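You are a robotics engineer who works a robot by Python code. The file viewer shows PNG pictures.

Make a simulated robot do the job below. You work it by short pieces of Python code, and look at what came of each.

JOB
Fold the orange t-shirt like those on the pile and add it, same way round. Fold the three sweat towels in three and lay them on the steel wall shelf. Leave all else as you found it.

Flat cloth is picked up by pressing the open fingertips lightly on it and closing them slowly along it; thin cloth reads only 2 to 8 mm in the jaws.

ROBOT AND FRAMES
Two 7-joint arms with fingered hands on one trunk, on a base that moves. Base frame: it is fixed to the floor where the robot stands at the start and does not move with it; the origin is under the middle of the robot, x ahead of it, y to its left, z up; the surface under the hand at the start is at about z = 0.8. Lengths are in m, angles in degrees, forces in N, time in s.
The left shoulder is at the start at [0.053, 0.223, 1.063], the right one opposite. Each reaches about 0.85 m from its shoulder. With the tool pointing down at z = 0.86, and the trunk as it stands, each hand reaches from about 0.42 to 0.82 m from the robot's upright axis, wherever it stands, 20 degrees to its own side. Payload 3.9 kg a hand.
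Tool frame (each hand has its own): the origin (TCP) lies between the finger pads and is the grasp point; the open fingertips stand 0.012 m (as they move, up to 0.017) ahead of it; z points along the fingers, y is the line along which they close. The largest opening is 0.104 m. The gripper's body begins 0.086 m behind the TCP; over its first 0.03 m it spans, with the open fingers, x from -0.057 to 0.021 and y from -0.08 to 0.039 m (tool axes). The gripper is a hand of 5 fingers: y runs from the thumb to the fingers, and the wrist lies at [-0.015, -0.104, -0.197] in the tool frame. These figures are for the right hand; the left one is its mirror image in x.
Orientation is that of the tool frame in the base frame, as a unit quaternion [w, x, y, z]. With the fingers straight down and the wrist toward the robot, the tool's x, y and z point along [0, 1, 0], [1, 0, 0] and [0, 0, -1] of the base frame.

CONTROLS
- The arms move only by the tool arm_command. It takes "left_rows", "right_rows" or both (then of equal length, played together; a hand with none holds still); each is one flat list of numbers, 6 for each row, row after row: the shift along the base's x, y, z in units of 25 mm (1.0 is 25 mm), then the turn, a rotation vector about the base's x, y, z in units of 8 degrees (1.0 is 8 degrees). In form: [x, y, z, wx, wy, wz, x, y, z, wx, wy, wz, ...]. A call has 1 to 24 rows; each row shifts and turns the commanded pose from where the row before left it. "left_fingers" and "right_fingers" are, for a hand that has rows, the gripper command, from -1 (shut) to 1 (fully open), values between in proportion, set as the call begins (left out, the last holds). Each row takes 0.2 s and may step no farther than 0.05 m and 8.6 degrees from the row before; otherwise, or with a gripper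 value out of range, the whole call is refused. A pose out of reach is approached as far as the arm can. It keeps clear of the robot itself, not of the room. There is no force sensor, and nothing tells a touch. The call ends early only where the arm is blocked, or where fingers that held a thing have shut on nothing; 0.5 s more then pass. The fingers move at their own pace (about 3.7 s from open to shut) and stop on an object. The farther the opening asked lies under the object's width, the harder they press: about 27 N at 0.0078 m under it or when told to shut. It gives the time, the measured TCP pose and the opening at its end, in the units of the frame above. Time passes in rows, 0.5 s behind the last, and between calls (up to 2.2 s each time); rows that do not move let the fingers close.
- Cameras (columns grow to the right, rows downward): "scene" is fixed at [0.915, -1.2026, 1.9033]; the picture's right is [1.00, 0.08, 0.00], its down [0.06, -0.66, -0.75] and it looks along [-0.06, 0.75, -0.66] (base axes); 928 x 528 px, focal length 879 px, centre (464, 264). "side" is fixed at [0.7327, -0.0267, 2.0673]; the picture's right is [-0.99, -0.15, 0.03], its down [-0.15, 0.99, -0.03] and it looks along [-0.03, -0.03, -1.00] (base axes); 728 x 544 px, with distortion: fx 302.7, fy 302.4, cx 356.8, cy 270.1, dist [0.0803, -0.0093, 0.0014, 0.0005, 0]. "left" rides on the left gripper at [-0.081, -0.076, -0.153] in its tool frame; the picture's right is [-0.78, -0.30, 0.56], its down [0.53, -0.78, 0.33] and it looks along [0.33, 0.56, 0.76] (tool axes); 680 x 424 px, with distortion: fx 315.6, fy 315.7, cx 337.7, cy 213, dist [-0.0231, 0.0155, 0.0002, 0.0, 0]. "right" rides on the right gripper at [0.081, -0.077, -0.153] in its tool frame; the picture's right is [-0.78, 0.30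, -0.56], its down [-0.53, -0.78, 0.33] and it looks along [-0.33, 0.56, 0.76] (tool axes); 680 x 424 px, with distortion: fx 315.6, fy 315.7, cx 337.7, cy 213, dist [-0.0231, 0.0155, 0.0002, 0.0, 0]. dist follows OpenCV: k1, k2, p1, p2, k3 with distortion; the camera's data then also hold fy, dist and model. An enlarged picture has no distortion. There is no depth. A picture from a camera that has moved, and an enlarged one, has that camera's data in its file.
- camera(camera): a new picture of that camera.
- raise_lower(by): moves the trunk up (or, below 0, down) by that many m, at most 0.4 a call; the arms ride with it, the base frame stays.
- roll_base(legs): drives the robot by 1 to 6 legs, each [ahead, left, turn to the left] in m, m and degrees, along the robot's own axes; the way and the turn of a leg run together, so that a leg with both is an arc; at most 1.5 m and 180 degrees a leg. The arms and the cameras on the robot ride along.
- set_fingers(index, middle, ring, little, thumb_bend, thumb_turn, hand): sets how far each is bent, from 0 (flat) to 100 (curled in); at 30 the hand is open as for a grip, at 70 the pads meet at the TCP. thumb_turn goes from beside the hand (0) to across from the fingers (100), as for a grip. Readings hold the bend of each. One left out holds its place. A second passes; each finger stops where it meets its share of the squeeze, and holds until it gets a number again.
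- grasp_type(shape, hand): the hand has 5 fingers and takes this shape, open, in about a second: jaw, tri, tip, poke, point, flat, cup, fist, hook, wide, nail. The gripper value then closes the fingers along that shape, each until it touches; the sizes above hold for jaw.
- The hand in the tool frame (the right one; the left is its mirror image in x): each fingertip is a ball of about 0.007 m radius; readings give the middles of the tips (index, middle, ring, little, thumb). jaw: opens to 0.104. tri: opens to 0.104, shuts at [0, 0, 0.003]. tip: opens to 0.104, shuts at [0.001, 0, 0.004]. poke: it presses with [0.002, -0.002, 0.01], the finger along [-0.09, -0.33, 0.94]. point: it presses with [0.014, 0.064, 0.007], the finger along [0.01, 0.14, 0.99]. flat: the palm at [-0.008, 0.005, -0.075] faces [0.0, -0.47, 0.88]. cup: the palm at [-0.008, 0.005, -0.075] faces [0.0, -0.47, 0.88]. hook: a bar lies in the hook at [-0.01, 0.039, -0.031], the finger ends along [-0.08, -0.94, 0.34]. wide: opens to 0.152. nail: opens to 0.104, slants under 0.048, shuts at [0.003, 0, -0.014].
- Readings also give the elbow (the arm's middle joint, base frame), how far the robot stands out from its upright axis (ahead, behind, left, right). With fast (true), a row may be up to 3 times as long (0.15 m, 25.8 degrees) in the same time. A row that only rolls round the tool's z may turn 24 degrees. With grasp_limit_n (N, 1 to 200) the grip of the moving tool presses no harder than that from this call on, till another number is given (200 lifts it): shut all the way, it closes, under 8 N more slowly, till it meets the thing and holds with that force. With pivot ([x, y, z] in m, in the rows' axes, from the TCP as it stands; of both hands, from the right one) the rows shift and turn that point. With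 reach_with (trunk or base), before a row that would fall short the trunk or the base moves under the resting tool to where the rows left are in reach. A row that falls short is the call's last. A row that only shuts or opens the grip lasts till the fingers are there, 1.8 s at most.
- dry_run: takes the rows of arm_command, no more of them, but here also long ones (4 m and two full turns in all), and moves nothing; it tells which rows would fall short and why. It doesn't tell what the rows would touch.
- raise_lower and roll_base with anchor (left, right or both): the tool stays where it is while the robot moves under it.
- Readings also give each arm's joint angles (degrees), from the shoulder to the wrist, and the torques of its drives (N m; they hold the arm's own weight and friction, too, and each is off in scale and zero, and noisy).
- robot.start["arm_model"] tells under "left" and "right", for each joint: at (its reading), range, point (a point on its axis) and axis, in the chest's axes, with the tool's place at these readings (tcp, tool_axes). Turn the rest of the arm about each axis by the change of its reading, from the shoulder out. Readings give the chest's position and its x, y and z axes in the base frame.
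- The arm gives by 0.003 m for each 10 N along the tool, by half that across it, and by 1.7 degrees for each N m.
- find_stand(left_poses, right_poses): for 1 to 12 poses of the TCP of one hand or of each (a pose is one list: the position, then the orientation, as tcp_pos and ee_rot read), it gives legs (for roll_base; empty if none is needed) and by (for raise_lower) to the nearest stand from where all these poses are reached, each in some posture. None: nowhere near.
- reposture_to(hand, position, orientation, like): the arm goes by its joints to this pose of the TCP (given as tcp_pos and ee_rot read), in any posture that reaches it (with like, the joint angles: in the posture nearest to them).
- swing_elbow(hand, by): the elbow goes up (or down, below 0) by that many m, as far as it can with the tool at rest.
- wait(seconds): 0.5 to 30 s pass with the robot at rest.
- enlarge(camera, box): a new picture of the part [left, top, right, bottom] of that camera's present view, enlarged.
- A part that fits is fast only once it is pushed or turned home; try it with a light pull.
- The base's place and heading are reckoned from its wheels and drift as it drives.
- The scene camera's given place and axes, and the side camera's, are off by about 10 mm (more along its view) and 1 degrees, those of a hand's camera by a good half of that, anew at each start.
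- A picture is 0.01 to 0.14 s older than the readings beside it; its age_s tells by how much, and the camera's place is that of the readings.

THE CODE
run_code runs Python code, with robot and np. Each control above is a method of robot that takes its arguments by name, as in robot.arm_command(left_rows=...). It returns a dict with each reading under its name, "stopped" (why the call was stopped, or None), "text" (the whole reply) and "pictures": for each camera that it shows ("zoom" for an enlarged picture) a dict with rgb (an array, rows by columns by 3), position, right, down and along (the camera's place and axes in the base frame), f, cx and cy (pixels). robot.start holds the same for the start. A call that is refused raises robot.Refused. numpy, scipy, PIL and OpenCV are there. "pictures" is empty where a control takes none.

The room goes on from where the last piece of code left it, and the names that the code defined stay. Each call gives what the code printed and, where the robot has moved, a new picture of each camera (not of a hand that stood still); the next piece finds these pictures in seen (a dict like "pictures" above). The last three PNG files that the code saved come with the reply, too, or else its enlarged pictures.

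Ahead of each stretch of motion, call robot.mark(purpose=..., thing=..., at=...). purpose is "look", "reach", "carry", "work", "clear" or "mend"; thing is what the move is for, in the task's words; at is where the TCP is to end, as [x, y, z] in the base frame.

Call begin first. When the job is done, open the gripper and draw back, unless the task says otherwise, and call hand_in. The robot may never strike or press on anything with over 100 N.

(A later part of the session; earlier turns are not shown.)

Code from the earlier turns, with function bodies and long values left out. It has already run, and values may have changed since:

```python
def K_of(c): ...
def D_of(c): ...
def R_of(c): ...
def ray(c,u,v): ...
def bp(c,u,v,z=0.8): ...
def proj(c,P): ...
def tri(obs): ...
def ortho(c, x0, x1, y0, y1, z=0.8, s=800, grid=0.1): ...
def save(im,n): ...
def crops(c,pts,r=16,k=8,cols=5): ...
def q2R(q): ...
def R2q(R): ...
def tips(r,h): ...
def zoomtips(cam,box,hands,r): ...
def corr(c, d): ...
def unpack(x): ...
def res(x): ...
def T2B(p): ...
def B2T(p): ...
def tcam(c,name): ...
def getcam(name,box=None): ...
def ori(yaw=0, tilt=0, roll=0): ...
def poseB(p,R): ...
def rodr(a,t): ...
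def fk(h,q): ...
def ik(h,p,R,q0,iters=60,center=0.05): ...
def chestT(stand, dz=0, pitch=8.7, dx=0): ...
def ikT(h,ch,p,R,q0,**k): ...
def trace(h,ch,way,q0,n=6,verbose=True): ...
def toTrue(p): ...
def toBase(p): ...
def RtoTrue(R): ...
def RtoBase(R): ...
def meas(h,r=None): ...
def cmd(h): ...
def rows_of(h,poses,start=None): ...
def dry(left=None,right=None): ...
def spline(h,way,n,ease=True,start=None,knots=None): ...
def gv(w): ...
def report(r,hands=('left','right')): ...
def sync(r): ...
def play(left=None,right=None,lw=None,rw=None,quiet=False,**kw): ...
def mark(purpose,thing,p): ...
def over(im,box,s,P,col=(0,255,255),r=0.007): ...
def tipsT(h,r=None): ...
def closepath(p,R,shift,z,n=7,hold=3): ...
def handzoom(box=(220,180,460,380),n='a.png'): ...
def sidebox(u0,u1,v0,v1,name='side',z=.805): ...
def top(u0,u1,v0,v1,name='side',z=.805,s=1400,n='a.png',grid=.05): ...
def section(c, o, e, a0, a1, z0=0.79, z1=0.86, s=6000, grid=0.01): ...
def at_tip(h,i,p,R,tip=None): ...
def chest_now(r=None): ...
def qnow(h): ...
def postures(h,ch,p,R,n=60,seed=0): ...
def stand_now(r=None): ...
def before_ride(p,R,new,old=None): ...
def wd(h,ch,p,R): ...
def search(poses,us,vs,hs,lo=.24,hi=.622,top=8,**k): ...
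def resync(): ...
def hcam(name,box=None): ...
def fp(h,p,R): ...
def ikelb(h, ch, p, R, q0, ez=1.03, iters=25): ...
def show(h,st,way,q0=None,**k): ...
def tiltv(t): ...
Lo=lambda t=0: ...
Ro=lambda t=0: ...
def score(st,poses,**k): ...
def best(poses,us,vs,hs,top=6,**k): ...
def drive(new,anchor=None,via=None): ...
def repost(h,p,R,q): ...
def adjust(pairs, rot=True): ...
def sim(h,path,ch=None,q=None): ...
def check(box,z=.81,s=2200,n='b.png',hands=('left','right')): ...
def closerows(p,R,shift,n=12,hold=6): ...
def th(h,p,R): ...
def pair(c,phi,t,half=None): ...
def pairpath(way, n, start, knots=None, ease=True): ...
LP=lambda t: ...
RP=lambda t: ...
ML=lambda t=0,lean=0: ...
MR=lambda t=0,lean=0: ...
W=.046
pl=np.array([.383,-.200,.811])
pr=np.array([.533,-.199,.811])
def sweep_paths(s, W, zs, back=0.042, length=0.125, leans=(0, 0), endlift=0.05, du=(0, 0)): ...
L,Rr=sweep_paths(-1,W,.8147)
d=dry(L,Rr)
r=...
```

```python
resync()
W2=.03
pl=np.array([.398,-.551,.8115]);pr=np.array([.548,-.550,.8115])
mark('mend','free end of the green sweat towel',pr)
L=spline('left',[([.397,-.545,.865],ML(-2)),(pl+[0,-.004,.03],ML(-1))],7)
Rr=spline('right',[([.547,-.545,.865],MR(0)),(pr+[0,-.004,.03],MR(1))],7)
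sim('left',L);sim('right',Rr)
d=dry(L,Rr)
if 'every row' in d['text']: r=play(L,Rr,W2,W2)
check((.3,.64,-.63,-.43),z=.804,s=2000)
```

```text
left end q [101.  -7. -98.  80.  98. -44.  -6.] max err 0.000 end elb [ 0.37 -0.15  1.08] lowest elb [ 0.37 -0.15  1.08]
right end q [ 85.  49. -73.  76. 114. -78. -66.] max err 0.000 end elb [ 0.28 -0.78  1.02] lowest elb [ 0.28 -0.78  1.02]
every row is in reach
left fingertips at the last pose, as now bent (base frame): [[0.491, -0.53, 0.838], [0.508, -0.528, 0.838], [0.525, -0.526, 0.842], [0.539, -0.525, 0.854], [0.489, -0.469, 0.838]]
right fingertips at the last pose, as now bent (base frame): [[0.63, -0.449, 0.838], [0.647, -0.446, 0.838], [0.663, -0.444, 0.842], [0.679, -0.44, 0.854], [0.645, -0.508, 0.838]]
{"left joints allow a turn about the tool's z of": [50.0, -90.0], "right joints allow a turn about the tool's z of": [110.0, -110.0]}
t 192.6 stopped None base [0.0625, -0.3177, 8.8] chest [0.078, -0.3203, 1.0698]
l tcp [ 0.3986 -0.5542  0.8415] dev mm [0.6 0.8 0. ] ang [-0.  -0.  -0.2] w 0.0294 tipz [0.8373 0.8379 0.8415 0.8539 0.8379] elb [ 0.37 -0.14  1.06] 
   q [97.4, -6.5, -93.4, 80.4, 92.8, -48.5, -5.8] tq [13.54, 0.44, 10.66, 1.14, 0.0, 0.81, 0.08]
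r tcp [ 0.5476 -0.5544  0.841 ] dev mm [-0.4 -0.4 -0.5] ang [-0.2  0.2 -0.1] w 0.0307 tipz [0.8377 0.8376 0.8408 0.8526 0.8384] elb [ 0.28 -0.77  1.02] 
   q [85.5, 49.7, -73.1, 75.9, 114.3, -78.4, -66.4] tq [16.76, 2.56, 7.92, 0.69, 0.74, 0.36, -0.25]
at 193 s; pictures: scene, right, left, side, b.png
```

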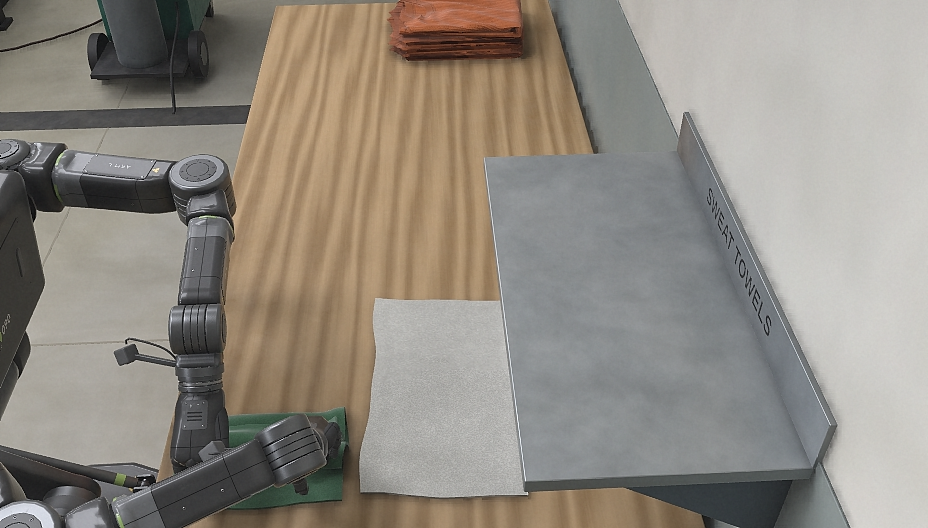

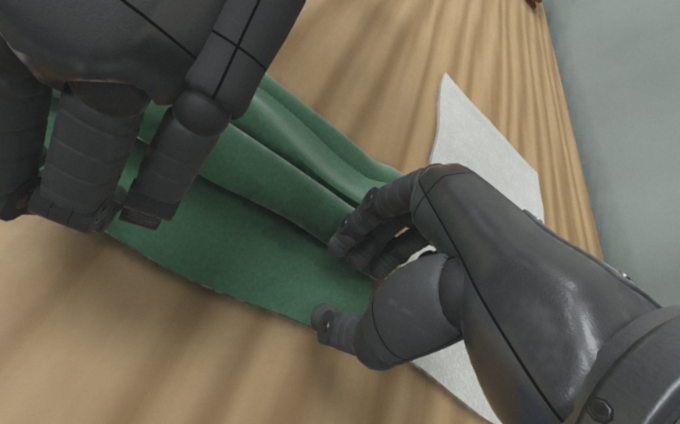

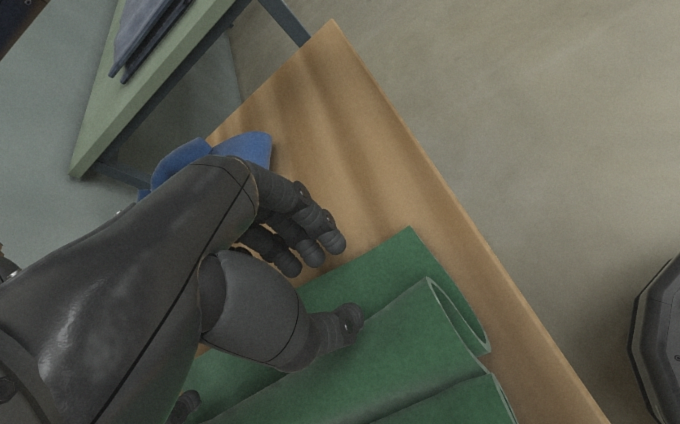

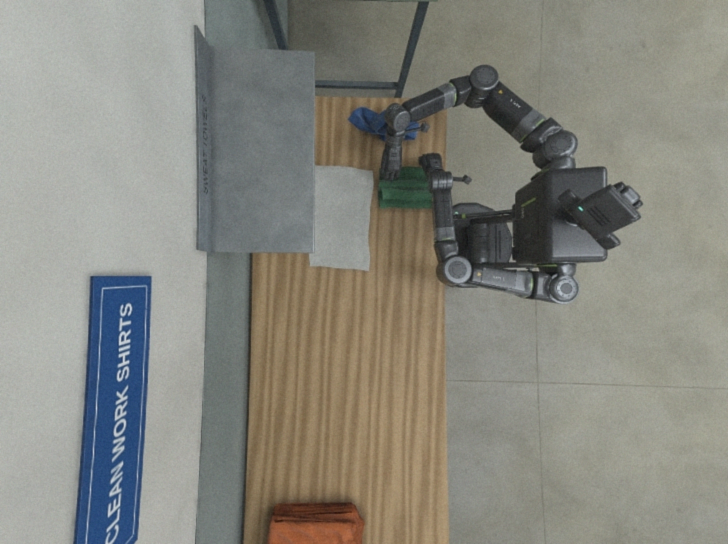

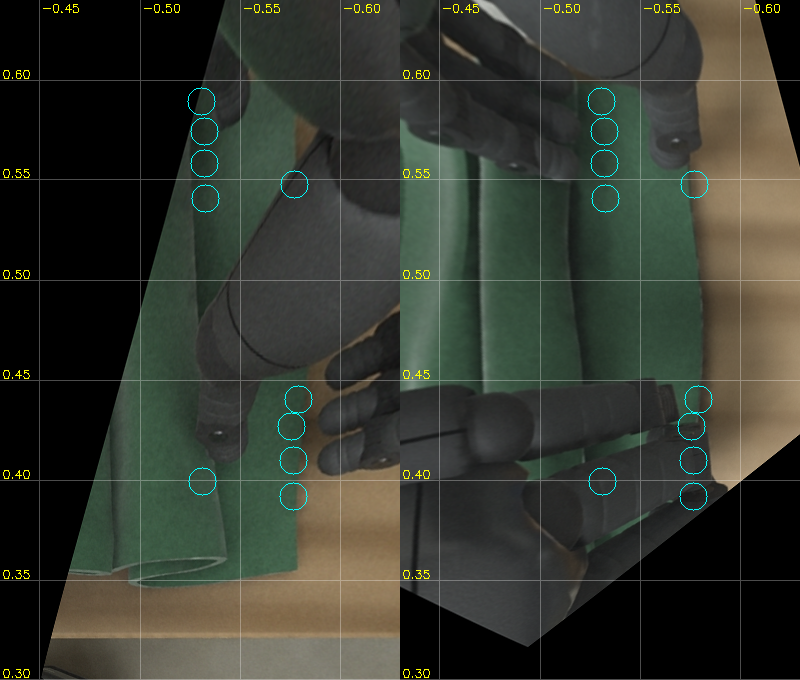

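```python
pl=np.array([.398,-.556,.8115]);pr=np.array([.548,-.549,.8115])
r=play(spline('left',[([.398,-.562,.825],ML(-1)),([.398,-.561,.817],ML(-1)),(pl,ML(-1))],5),spline('right',[([.548,-.553,.822],MR(1)),(pr,MR(1))],5))
r=play(closerows(pl,ML(-1),[0,.011,0],n=7,hold=4),closerows(pr,MR(1),[0,.011,0],n=7,hold=4),0,0,grasp_limit_n=6)
print(r['left_fingertips'],r['right_fingertips'])
r=play(spline('left',[([.398,-.545,.83],ML()),([.398,-.535,.86],ML())],4),spline('right',[([.548,-.538,.83],MR()),([.548,-.53,.86],MR())],4))
print(r['left_fingertips'],r['right_fingertips'])
handzoom()
```

```text
{"left joints allow a turn about the tool's z of": [50.0, -90.0], "right joints allow a turn about the tool's z of": [100.0, -110.0]}
t 194.1 stopped None base [0.0625, -0.3177, 8.8] chest [0.0765, -0.3204, 1.0709]
l tcp [ 0.3986 -0.5561  0.8141] dev mm [ 0.6 -0.1  2.6] ang [-0.2 -0.2 -0.2] w 0.0299 tipz [0.8099 0.8106 0.8142 0.8266 0.8104] elb [ 0.37 -0.15  1.03] 
   q [91.8, -6.9, -92.4, 79.0, 87.8, -49.1, -6.7] tq [12.46, -0.47, 7.43, 0.8, 0.0, 0.05, -0.03]
r tcp [ 0.5478 -0.5495  0.814 ] dev mm [-0.2 -0.5  2.5] ang [-0.2 -0.1 -0.1] w 0.0307 tipz [0.8107 0.8097 0.8139 0.8258 0.8105] elb [ 0.28 -0.77  1.01] 
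   q [83.5, 48.9, -75.1, 75.2, 114.3, -75.0, -68.4] tq [15.04, 1.96, 6.19, 0.03, 0.36, 0.25, -0.34]
{"left joints allow a turn about the tool's z of": [50.0, -90.0], "right joints allow a turn about the tool's z of": [100.0, -110.0]}
t 196.6 stopped None base [0.0625, -0.3177, 8.8] chest [0.0761, -0.3201, 1.0708]
l tcp [ 0.399  -0.545   0.8154] dev mm [ 1.  -0.   3.9] ang [ 0.1 -0.3 -0.2] w 0.0 tipz [0.8107 0.8105 0.8158 0.8276 0.8108] elb [ 0.37 -0.14  1.03] 
   q [92.1, -5.1, -92.3, 81.1, 87.5, -49.4, -6.3] tq [11.73, -0.25, 6.59, 1.27, -0.08, 0.03, 0.04]
r tcp [ 0.5481 -0.5375  0.8147] dev mm [0.1 0.5 3.2] ang [-0.3 -0.  -0.1] w 0.0 tipz [0.811  0.8118 0.8136 0.827  0.8109] elb [ 0.29 -0.77  1.01] 
   q [83.6, 48.0, -75.1, 75.8, 113.6, -74.4, -66.8] tq [14.28, 2.25, 5.68, -0.33, -0.09, 0.46, -0.34]
[[-0.0064, 0.006, 0.0048], [0.0123, 0.0037, 0.005], [0.0276, 0.0003, -0.0003], [0.0429, 0.0013, -0.012], [0.0015, -0.0116, 0.0044]] [[0.0064, 0.003, 0.0037], [-0.0105, 0.0038, 0.003], [-0.0275, 0.0002, 0.0011], [-0.0435, 0.0018, -0.0122], [0.0005, -0.0118, 0.0037]]
{"left joints allow a turn about the tool's z of": [60.0, -100.0], "right joints allow a turn about the tool's z of": [100.0, -110.0]}
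t 198.0 stopped None base [0.0625, -0.3177, 8.8] chest [0.0777, -0.3202, 1.0707]
l tcp [ 0.3994 -0.5339  0.8609] dev mm [1.4 1.1 0.9] ang [ 0.1 -0.2 -0.2] w 0.0 tipz [0.8561 0.8559 0.8613 0.8731 0.8571] elb [ 0.37 -0.13  1.05] 
   q [96.3, -3.5, -88.5, 83.8, 90.3, -54.4, -4.9] tq [13.92, -0.48, 10.72, 0.78, 0.17, 0.66, 0.04]
r tcp [ 0.5481 -0.5296  0.8605] dev mm [0.1 0.4 0.5] ang [ 0.   0.3 -0.2] w 0.0 tipz [0.8568 0.8574 0.8592 0.8724 0.8572] elb [ 0.29 -0.76  1.03] 
   q [87.9, 47.5, -73.5, 77.6, 113.2, -78.5, -61.5] tq [16.85, 3.13, 8.25, 0.32, 0.64, 0.45, -0.32]
[[-0.0064, 0.006, 0.0048], [0.0123, 0.0037, 0.005], [0.0276, 0.0003, -0.0003], [0.0429, 0.0013, -0.012], [0.0012, -0.0101, 0.0038]] [[0.0064, 0.003, 0.0037], [-0.0105, 0.0038, 0.003], [-0.0275, 0.0002, 0.0011], [-0.0435, 0.0018, -0.0122], [0.0003, -0.0123, 0.0033]]
at 198 s; pictures: scene, right, left, side, a.png
```

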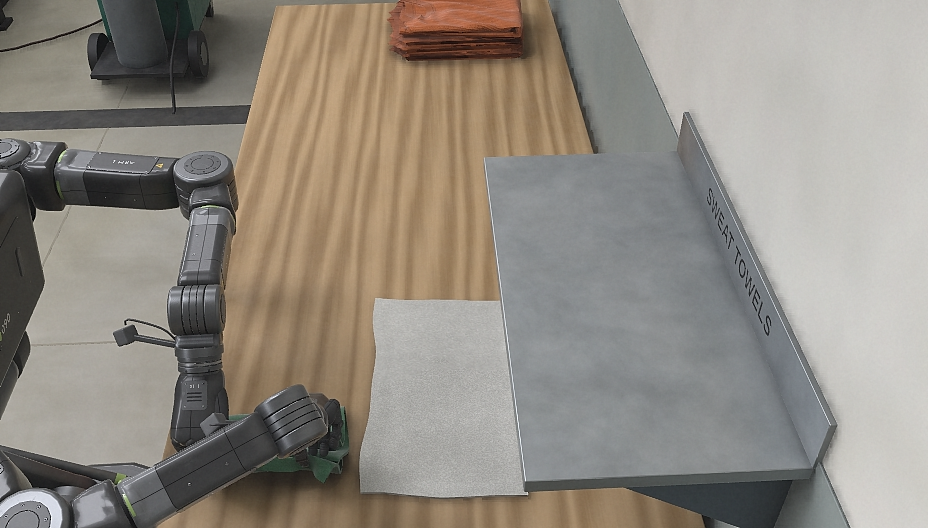

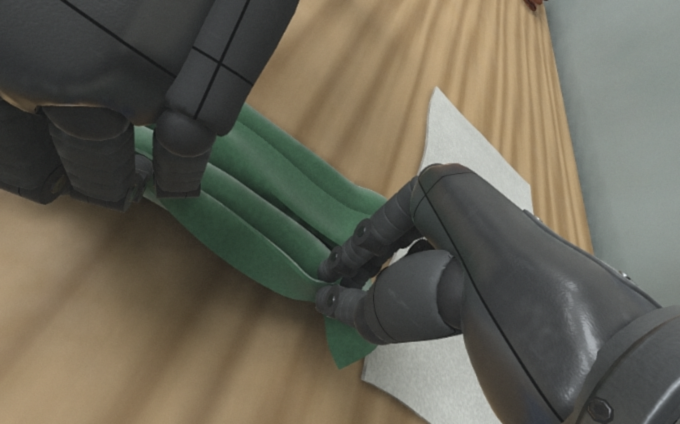

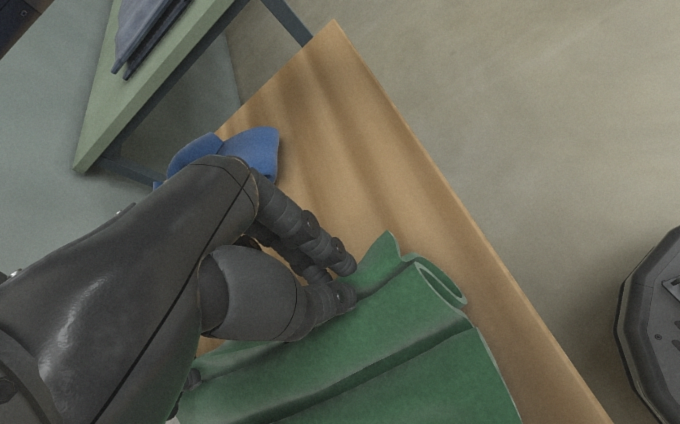

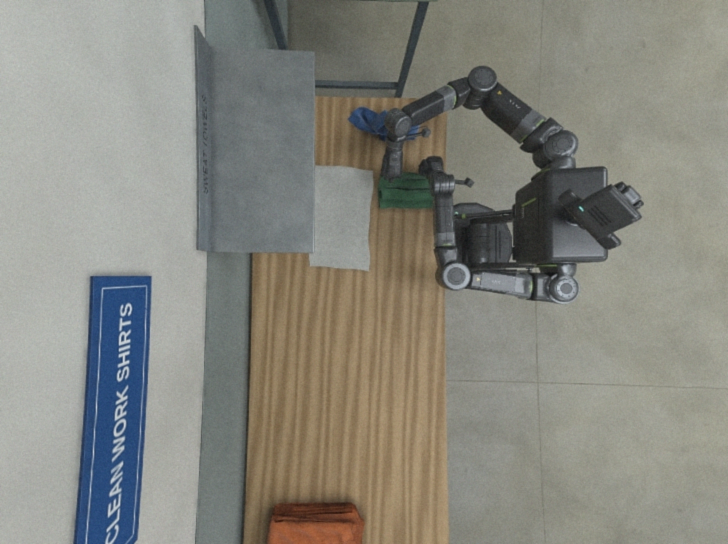

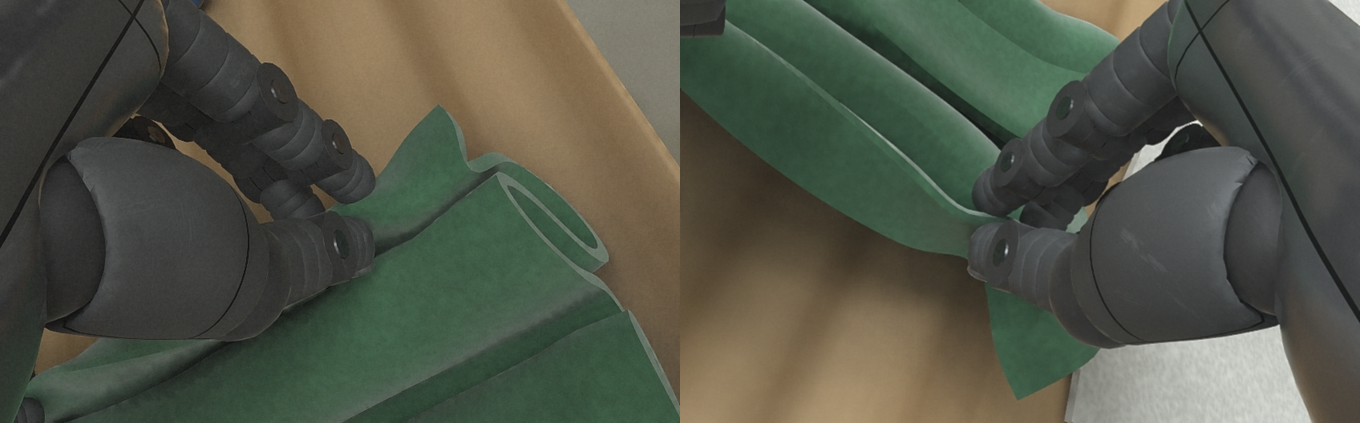

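```python
save(getcam('scene',[150,380,380,520])['rgb'],'a.png')
top(.3,.66,-.66,-.35,s=2400,n='b.png')
c=hcam('left',[270,210,420,330]);save(c['rgb'],'c.png')
print(bp(hcam('left'),389,232,.804),bp(hcam('left'),389,232,.83))
```

```text
[ 0.37540924 -0.571111    0.804     ] [ 0.36830094 -0.55743549  0.83      ]
at 198 s; pictures: a.png, b.png, c.png
```

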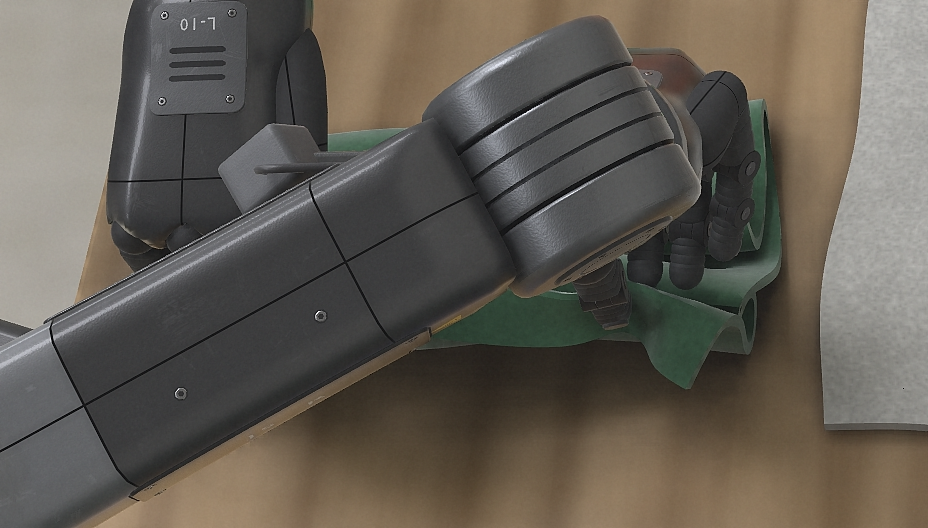

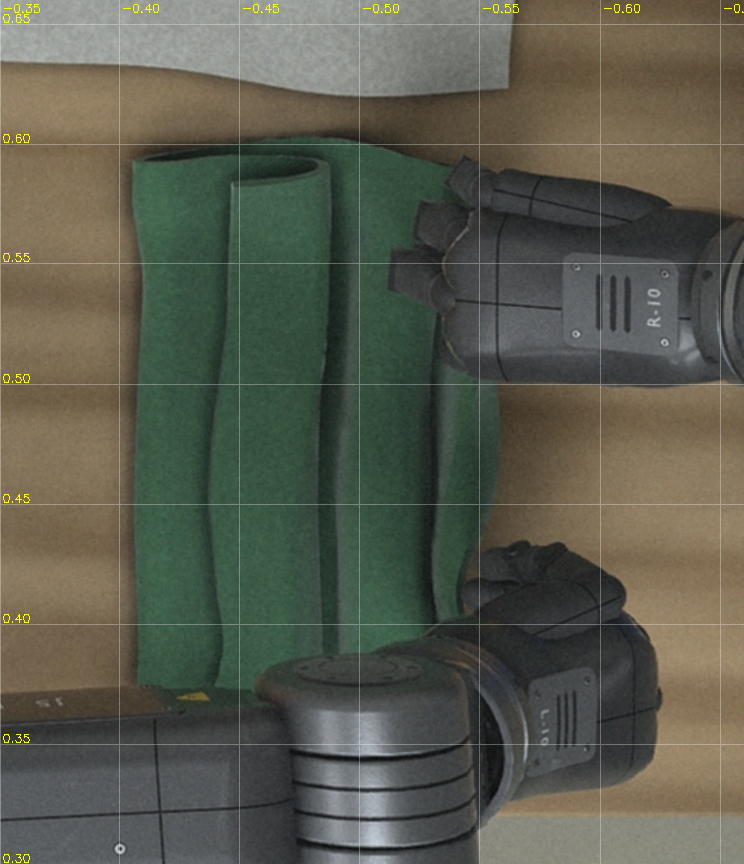

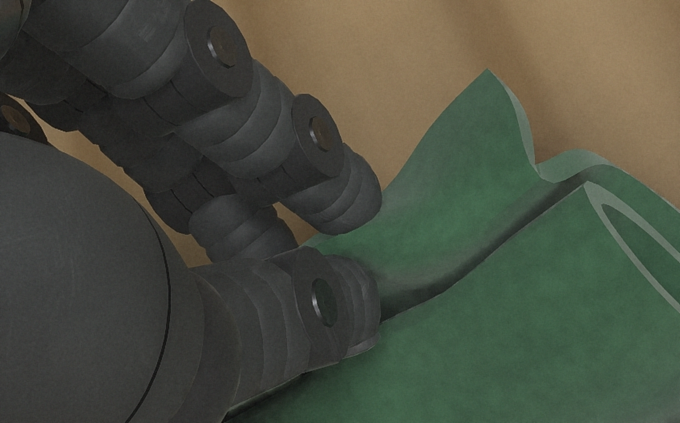

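```python
L=spline('left',[([.398,-.47,.97],ML(-8)),([.398,-.37,1.10],ML(-18)),([.398,-.27,1.205],ML(-25))],20)
Rr=spline('right',[([.548,-.468,.97],MR(8)),([.548,-.37,1.10],MR(20,3)),([.548,-.27,1.205],MR(30,5))],20)
sim('left',L);sim('right',Rr)
d=dry(L,Rr)
if 'every row' in d['text']: r=play(L,Rr)
print(r['left_fingertips'],r['right_fingertips'])
save(getcam('scene',[100,120,420,480])['rgb'],'a.png')
```

```text
left end q [107.  36. -47.  94. 126. -77. -17.] max err 0.000 end elb [0.31 0.09 1.12] lowest elb [ 0.37 -0.12  1.06]
right end q [110.  17. -56.  62. 120. -71. -37.] max err 0.000 end elb [ 0.37 -0.62  1.14] lowest elb [ 0.29 -0.77  1.03]
every row is in reach
left fingertips at the last pose, as now bent (base frame): [[0.448, -0.225, 1.203], [0.466, -0.221, 1.202], [0.481, -0.213, 1.205], [0.496, -0.207, 1.217], [0.454, -0.209, 1.197]]
right fingertips at the last pose, as now bent (base frame): [[0.595, -0.192, 1.203], [0.612, -0.191, 1.205], [0.628, -0.193, 1.206], [0.644, -0.196, 1.22], [0.603, -0.204, 1.196]]
{"left joints allow a turn about the tool's z of": [80.0, -200.0], "right joints allow a turn about the tool's z of": [170.0, -30.0]}
t 203.2 stopped None base [0.0625, -0.3177, 8.8] chest [0.0779, -0.3175, 1.0693]
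l tcp [ 0.3988 -0.2696  1.2053] dev mm [0.8 0.4 0.3] ang [ 0.4 -0.  -0.1] w 0.0 tipz [1.2034 1.2023 1.2057 1.2168 1.1976] elb [0.3  0.1  1.13] 
   q [110.1, 37.0, -51.7, 94.0, 128.5, -75.1, -18.1] tq [13.06, -0.55, 8.5, -0.83, 0.64, 0.88, 0.13]
r tcp [ 0.5487 -0.2689  1.2049] dev mm [ 0.7  1.1 -0.1] ang [-0.3  0.1  0. ] w 0.0 tipz [1.203  1.2031 1.2061 1.2195 1.1954] elb [ 0.36 -0.62  1.15] 
   q [113.1, 18.9, -61.7, 61.6, 125.5, -69.4, -38.3] tq [18.29, 2.45, 6.59, -1.05, 0.25, 1.2, -0.29]
[[-0.0064, 0.006, 0.0048], [0.0123, 0.0037, 0.005], [0.0276, 0.0003, -0.0003], [0.0429, 0.0013, -0.012], [0.0012, -0.0101, 0.0038]] [[0.0074, 0.0036, 0.0036], [-0.0104, 0.0029, 0.0046], [-0.0275, 0.0002, 0.0011], [-0.0435, 0.0018, -0.0122], [0.0002, -0.0114, 0.0044]]
at 203 s; pictures: scene, right, left, side, a.png
```

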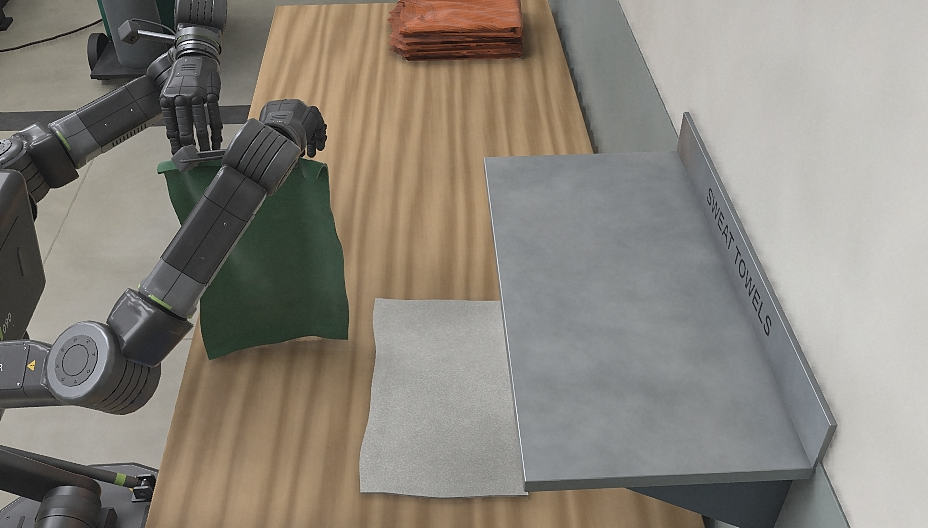

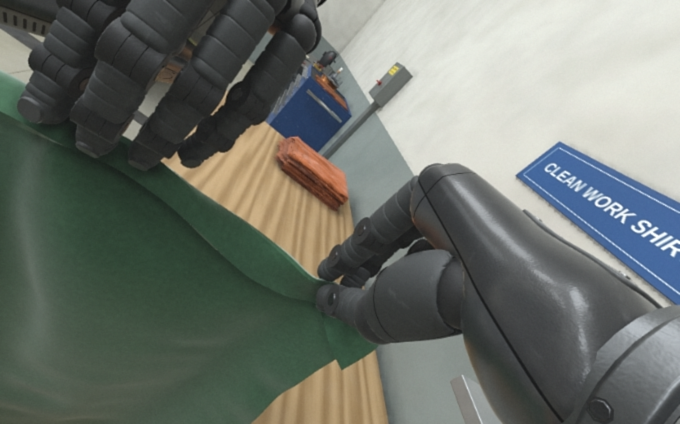

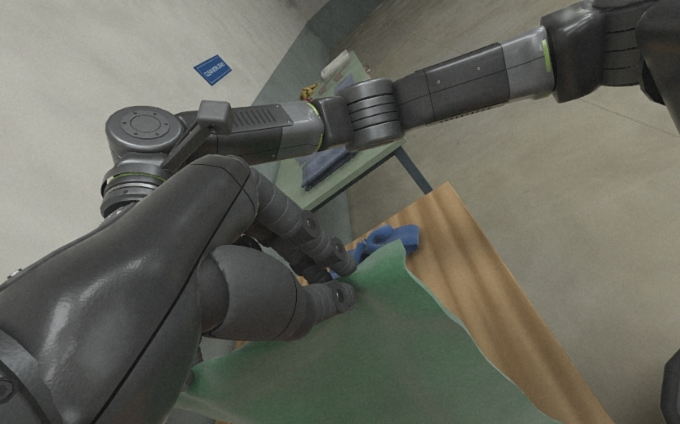

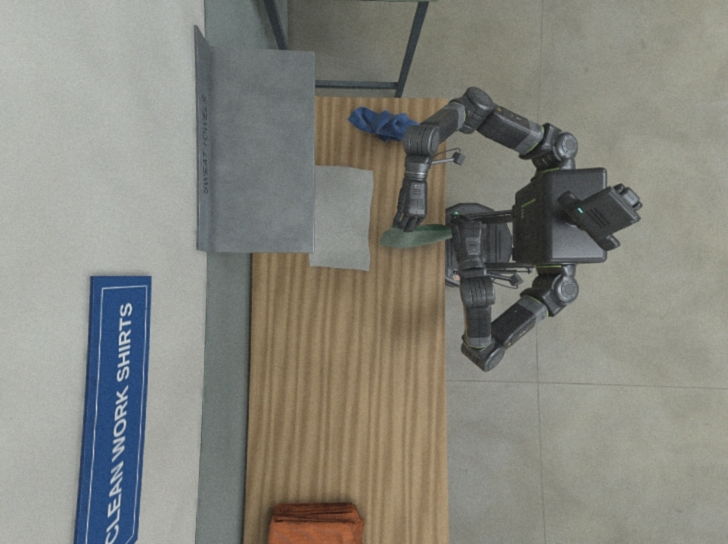

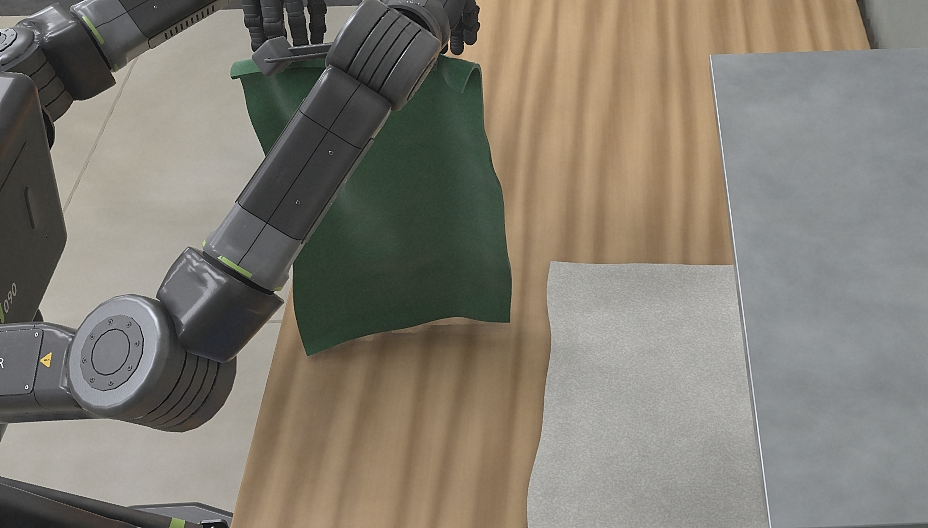

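```python
def duo(way,n,uL,uR,**k):
    # way: (v,z,tilt spread, common tilt)
    L=spline('left',[([uL,v,z],ML(c-t)) for v,z,t,c in way],n,**k)
    R=spline('right',[([uR,v,z],MR(c+t)) for v,z,t,c in way],n,**k)
    return L,R
mark('work','fold the green sweat towel in three',[.553,-.40,.835])
L,Rr=duo([(-.315,1.178,25,0),(-.44,1.068,18,0)],12,.403,.553)
d=dry(L,Rr)
if 'every row' in d['text']: r=play(L,Rr)
top(.3,.66,-.56,-.18,s=2000);save(getcam('scene',[100,200,420,480])['rgb'],'b.png')
```

```text
every row is in reach
left fingertips at the last pose, as now bent (base frame): [[0.476, -0.392, 1.065], [0.495, -0.388, 1.065], [0.51, -0.38, 1.069], [0.524, -0.375, 1.08], [0.482, -0.376, 1.062]]
right fingertips at the last pose, as now bent (base frame): [[0.622, -0.359, 1.065], [0.64, -0.358, 1.065], [0.657, -0.359, 1.067], [0.673, -0.359, 1.08], [0.631, -0.373, 1.061]]
{"left joints allow a turn about the tool's z of": [120.0, -190.0], "right joints allow a turn about the tool's z of": [210.0, -40.0]}
t 207.2 stopped None base [0.0625, -0.3177, 8.8] chest [0.0778, -0.3189, 1.0706]
l tcp [ 0.404  -0.4393  1.0683] dev mm [1.  0.7 0.3] ang [ 0.2 -0.2 -0.1] w 0.0 tipz [1.0655 1.0647 1.0688 1.0802 1.0616] elb [ 0.36 -0.01  1.11] 
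   q [104.8, 17.7, -68.3, 97.9, 107.2, -58.0, -8.7] tq [14.44, 0.09, 11.12, 0.09, 0.37, 0.84, 0.15]
r tcp [ 0.5536 -0.4396  1.068 ] dev mm [0.6 0.4 0. ] ang [ 0.   0.  -0.1] w 0.0 tipz [1.0657 1.0657 1.067  1.0801 1.0603] elb [ 0.33 -0.72  1.09] 
   q [101.3, 38.0, -62.9, 69.9, 126.1, -83.6, -49.6] tq [18.73, 1.28, 7.43, -0.25, 0.6, 0.83, -0.32]
at 208 s; pictures: scene, right, left, side, a.png, b.png
```

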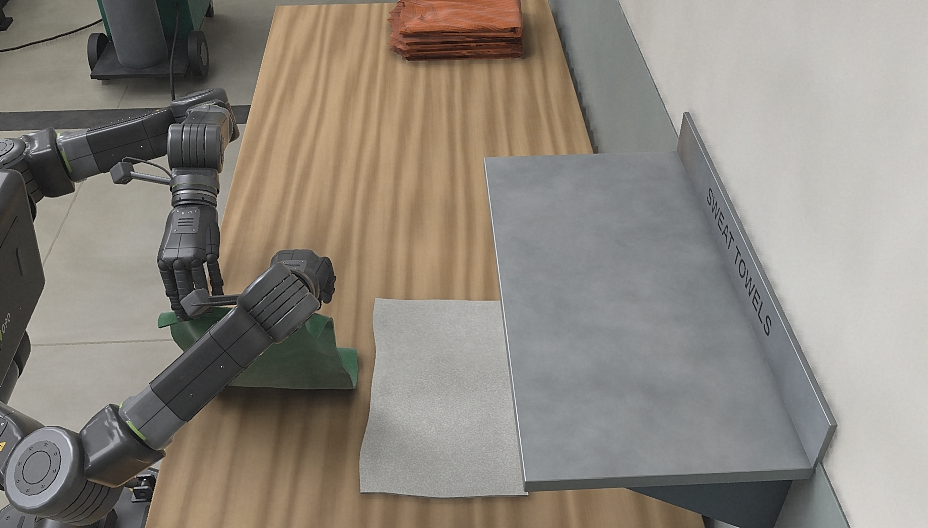

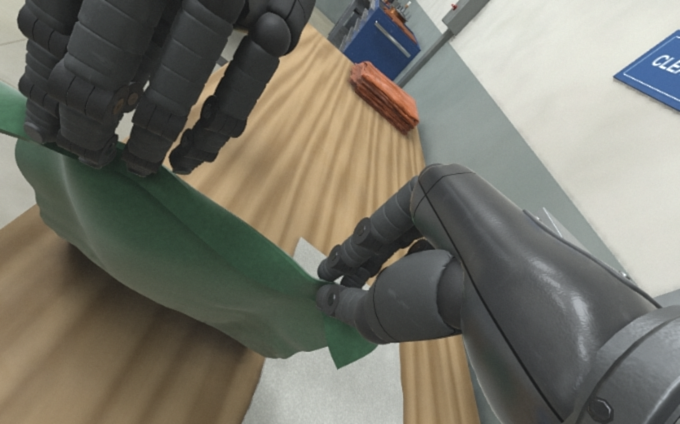

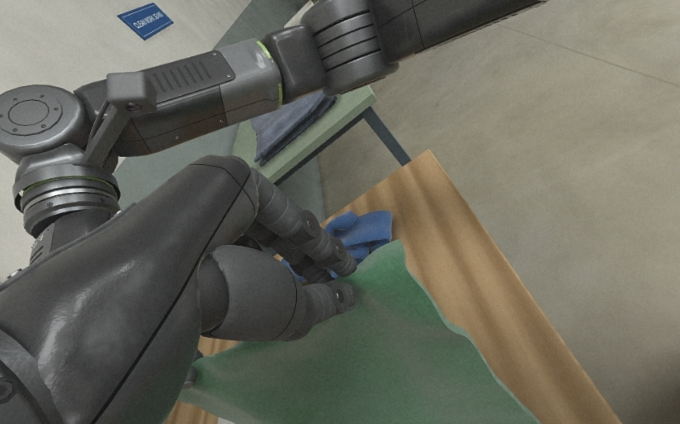

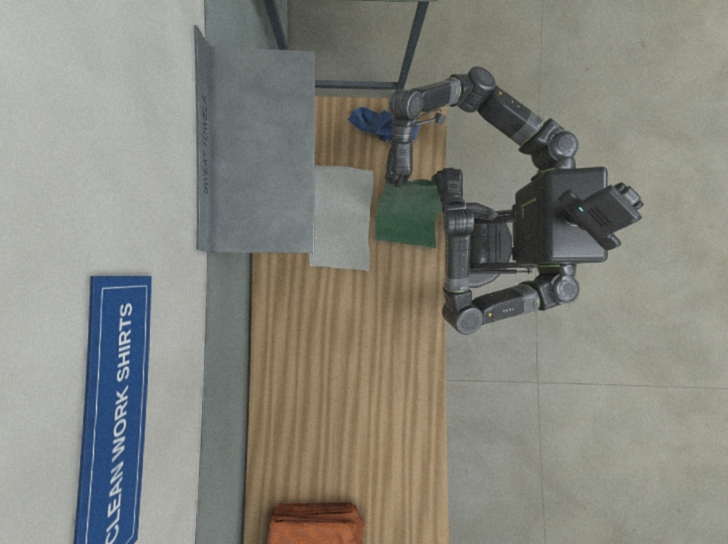

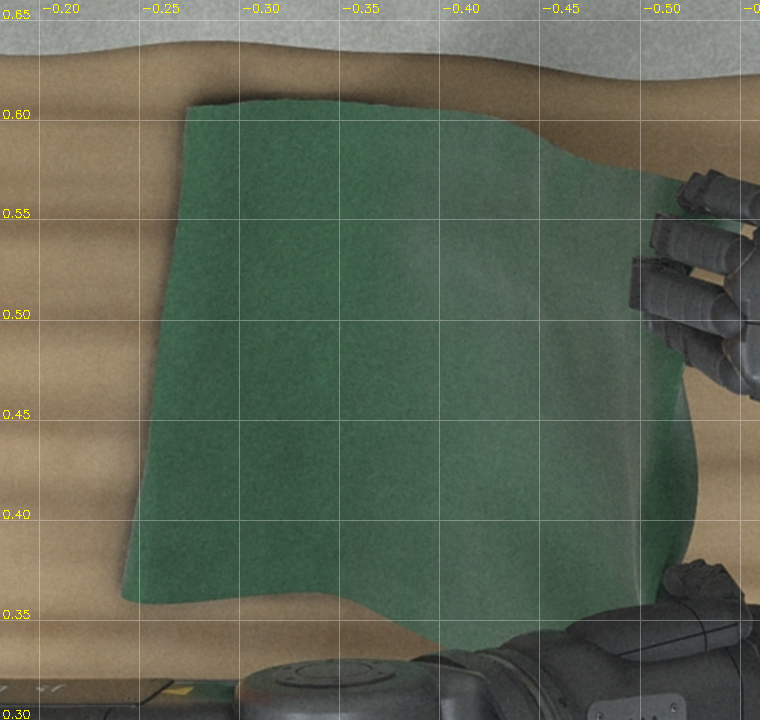

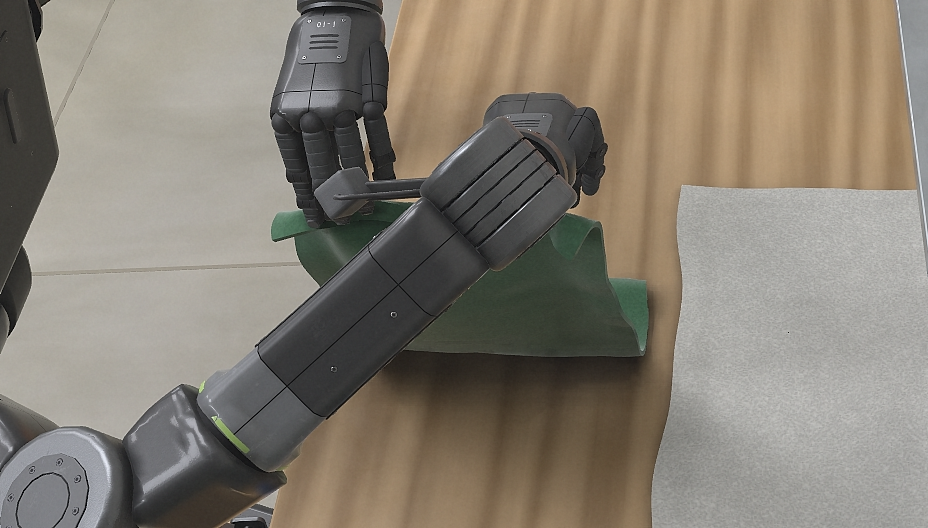

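```python
def duo(way,n,uL,uR,dl=(0,0),**k):
    L=spline('left',[([uL,v+dl[0],z+dl[1]],ML(c-t)) for v,z,t,c in way],n,**k)
    R=spline('right',[([uR,v,z],MR(c+t)) for v,z,t,c in way],n,**k)
    return L,R
L,Rr=duo([(-.415,1.045,16,0),(-.345,.995,12,0),(-.255,.925,6,0)],14,.408,.558,dl=(.012,.008))
d=dry(L,Rr)
if 'every row' in d['text']: r=play(L,Rr)
top(.3,.66,-.56,-.18,s=2000);save(getcam('scene',[100,200,420,480])['rgb'],'b.png')
```

```text
every row is in reach
left fingertips at the last pose, as now bent (base frame): [[0.454, -0.196, 0.929], [0.472, -0.191, 0.929], [0.487, -0.184, 0.933], [0.502, -0.182, 0.946], [0.459, -0.179, 0.928]]
right fingertips at the last pose, as now bent (base frame): [[0.602, -0.176, 0.921], [0.62, -0.175, 0.922], [0.636, -0.176, 0.924], [0.652, -0.173, 0.937], [0.611, -0.19, 0.92]]
{"left joints allow a turn about the tool's z of": [160.0, -220.0], "right joints allow a turn about the tool's z of": [180.0, -50.0]}
t 211.0 stopped None base [0.0625, -0.3177, 8.8] chest [0.0777, -0.3171, 1.0696]
l tcp [ 0.4085 -0.2403  0.9332] dev mm [0.5 2.7 0.2] ang [ 0.1 -0.2 -0.2] w 0.0 tipz [0.929  0.9286 0.9341 0.9454 0.9284] elb [0.28 0.14 1.04] 
   q [91.6, 47.0, -70.6, 113.3, 109.7, -66.1, -27.3] tq [11.53, 0.98, 10.05, 0.9, 0.75, 0.39, 0.13]
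r tcp [ 0.5578 -0.2524  0.9248] dev mm [-0.2  2.6 -0.2] ang [-0.5  0.4  0.1] w 0.0 tipz [0.9211 0.9218 0.9235 0.9368 0.9193] elb [ 0.38 -0.6   1.06] 
   q [97.1, 15.5, -77.8, 67.9, 110.9, -66.7, -40.3] tq [20.57, 2.3, 7.77, -0.76, 0.11, 0.88, -0.41]
at 211 s; pictures: scene, right, left, side, a.png, b.png
```

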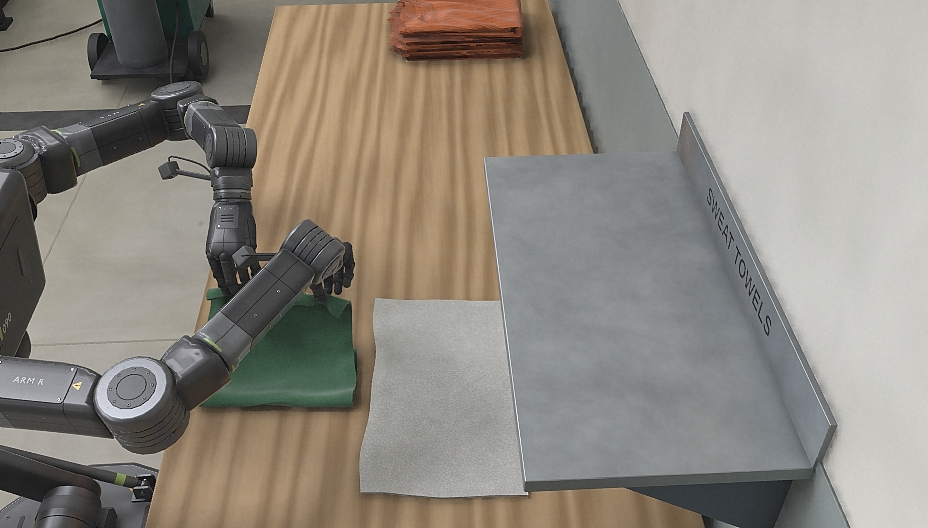

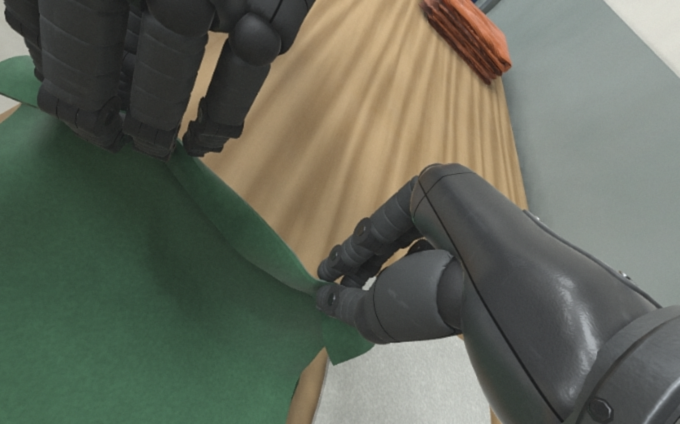

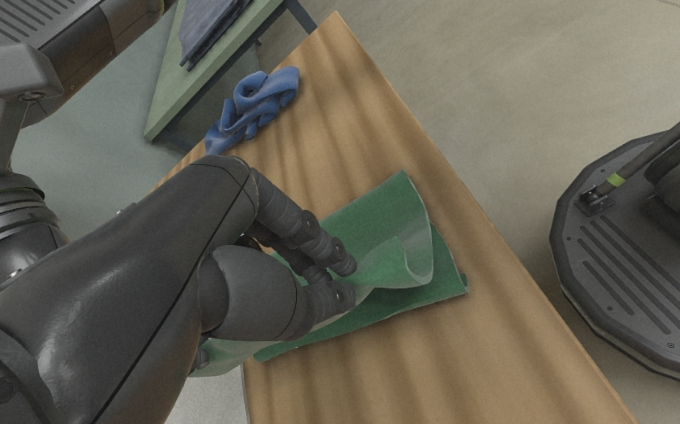

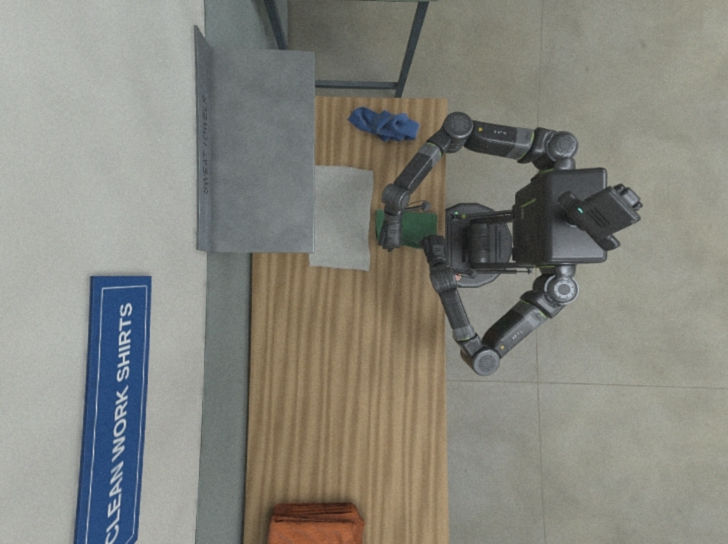

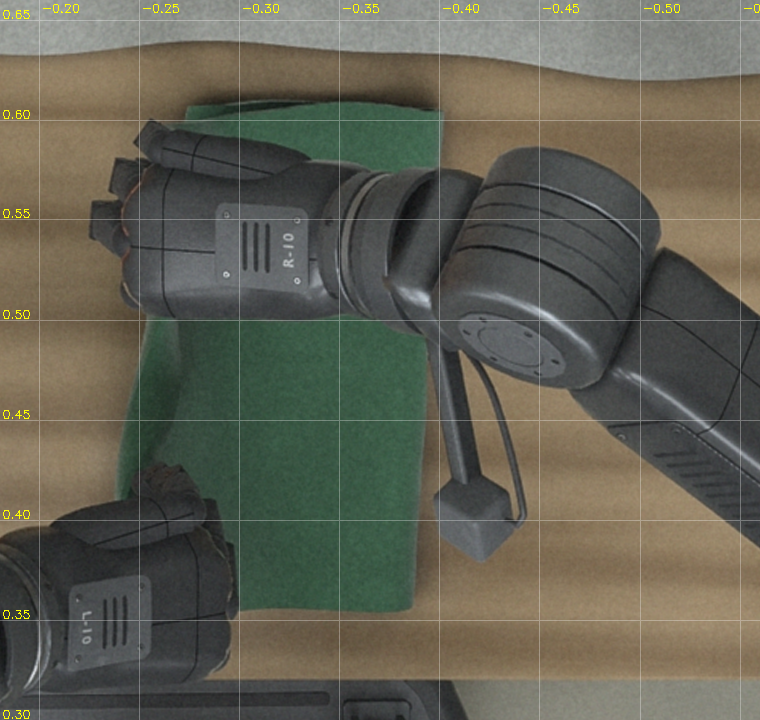

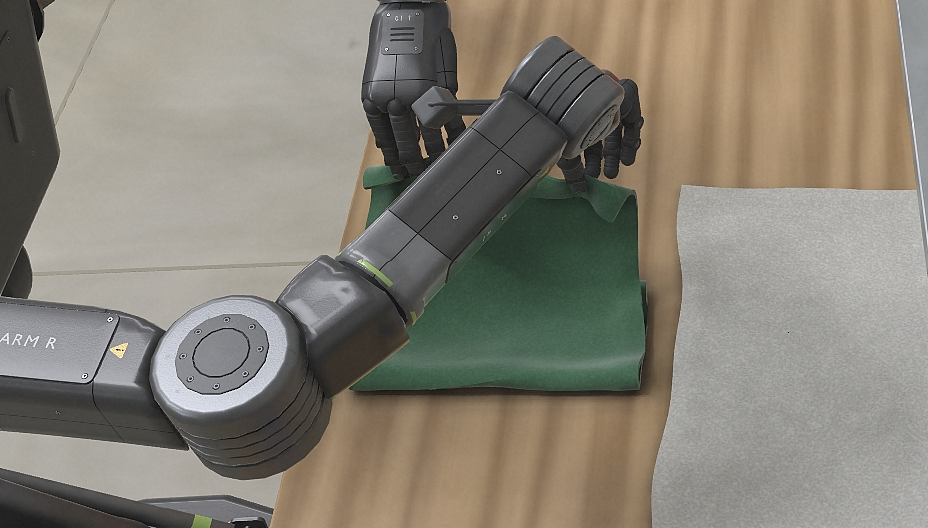

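```python
L=spline('left',[([.408,-.24,.908],ML(-3)),([.408,-.28,.877],ML(0)),([.408,-.348,.834],ML(0))],12)
Rr=spline('right',[([.558,-.256,.903],MR(3)),([.558,-.297,.875],MR(0)),([.558,-.362,.834],MR(0))],12)
r=play(L,Rr)
top(.3,.66,-.56,-.18,s=2000);save(getcam('scene',[160,280,400,440])['rgb'],'b.png')
check((.3,.66,-.46,-.2),z=.815,s=1800,n='c.png')
```

```text
{"left joints allow a turn about the tool's z of": [160.0, -170.0], "right joints allow a turn about the tool's z of": [110.0, -70.0]}
t 214.0 stopped None base [0.0625, -0.3177, 8.8] chest [0.0776, -0.3182, 1.0704]
l tcp [ 0.4082 -0.3466  0.8342] dev mm [0.2 1.4 0.2] ang [ 0.2 -0.1 -0.2] w 0.0 tipz [0.8294 0.8292 0.8327 0.8463 0.8304] elb [0.34 0.05 1.01] 
   q [87.7, 27.9, -83.0, 107.5, 90.0, -58.7, -14.8] tq [12.65, -0.47, 9.75, 2.77, 0.48, 0.54, 0.21]
r tcp [ 0.5576 -0.3605  0.8336] dev mm [-0.4  1.5 -0.4] ang [ 0.  -0.  -0.2] w 0.0 tipz [0.8295 0.8304 0.8325 0.8458 0.8292] elb [ 0.35 -0.67  1.02] 
   q [89.4, 28.6, -80.7, 75.5, 107.5, -66.1, -47.8] tq [19.72, 1.72, 8.23, -1.05, -0.1, 0.7, -0.42]
at 214 s; pictures: scene, right, left, side, a.png, b.png, c.png
```

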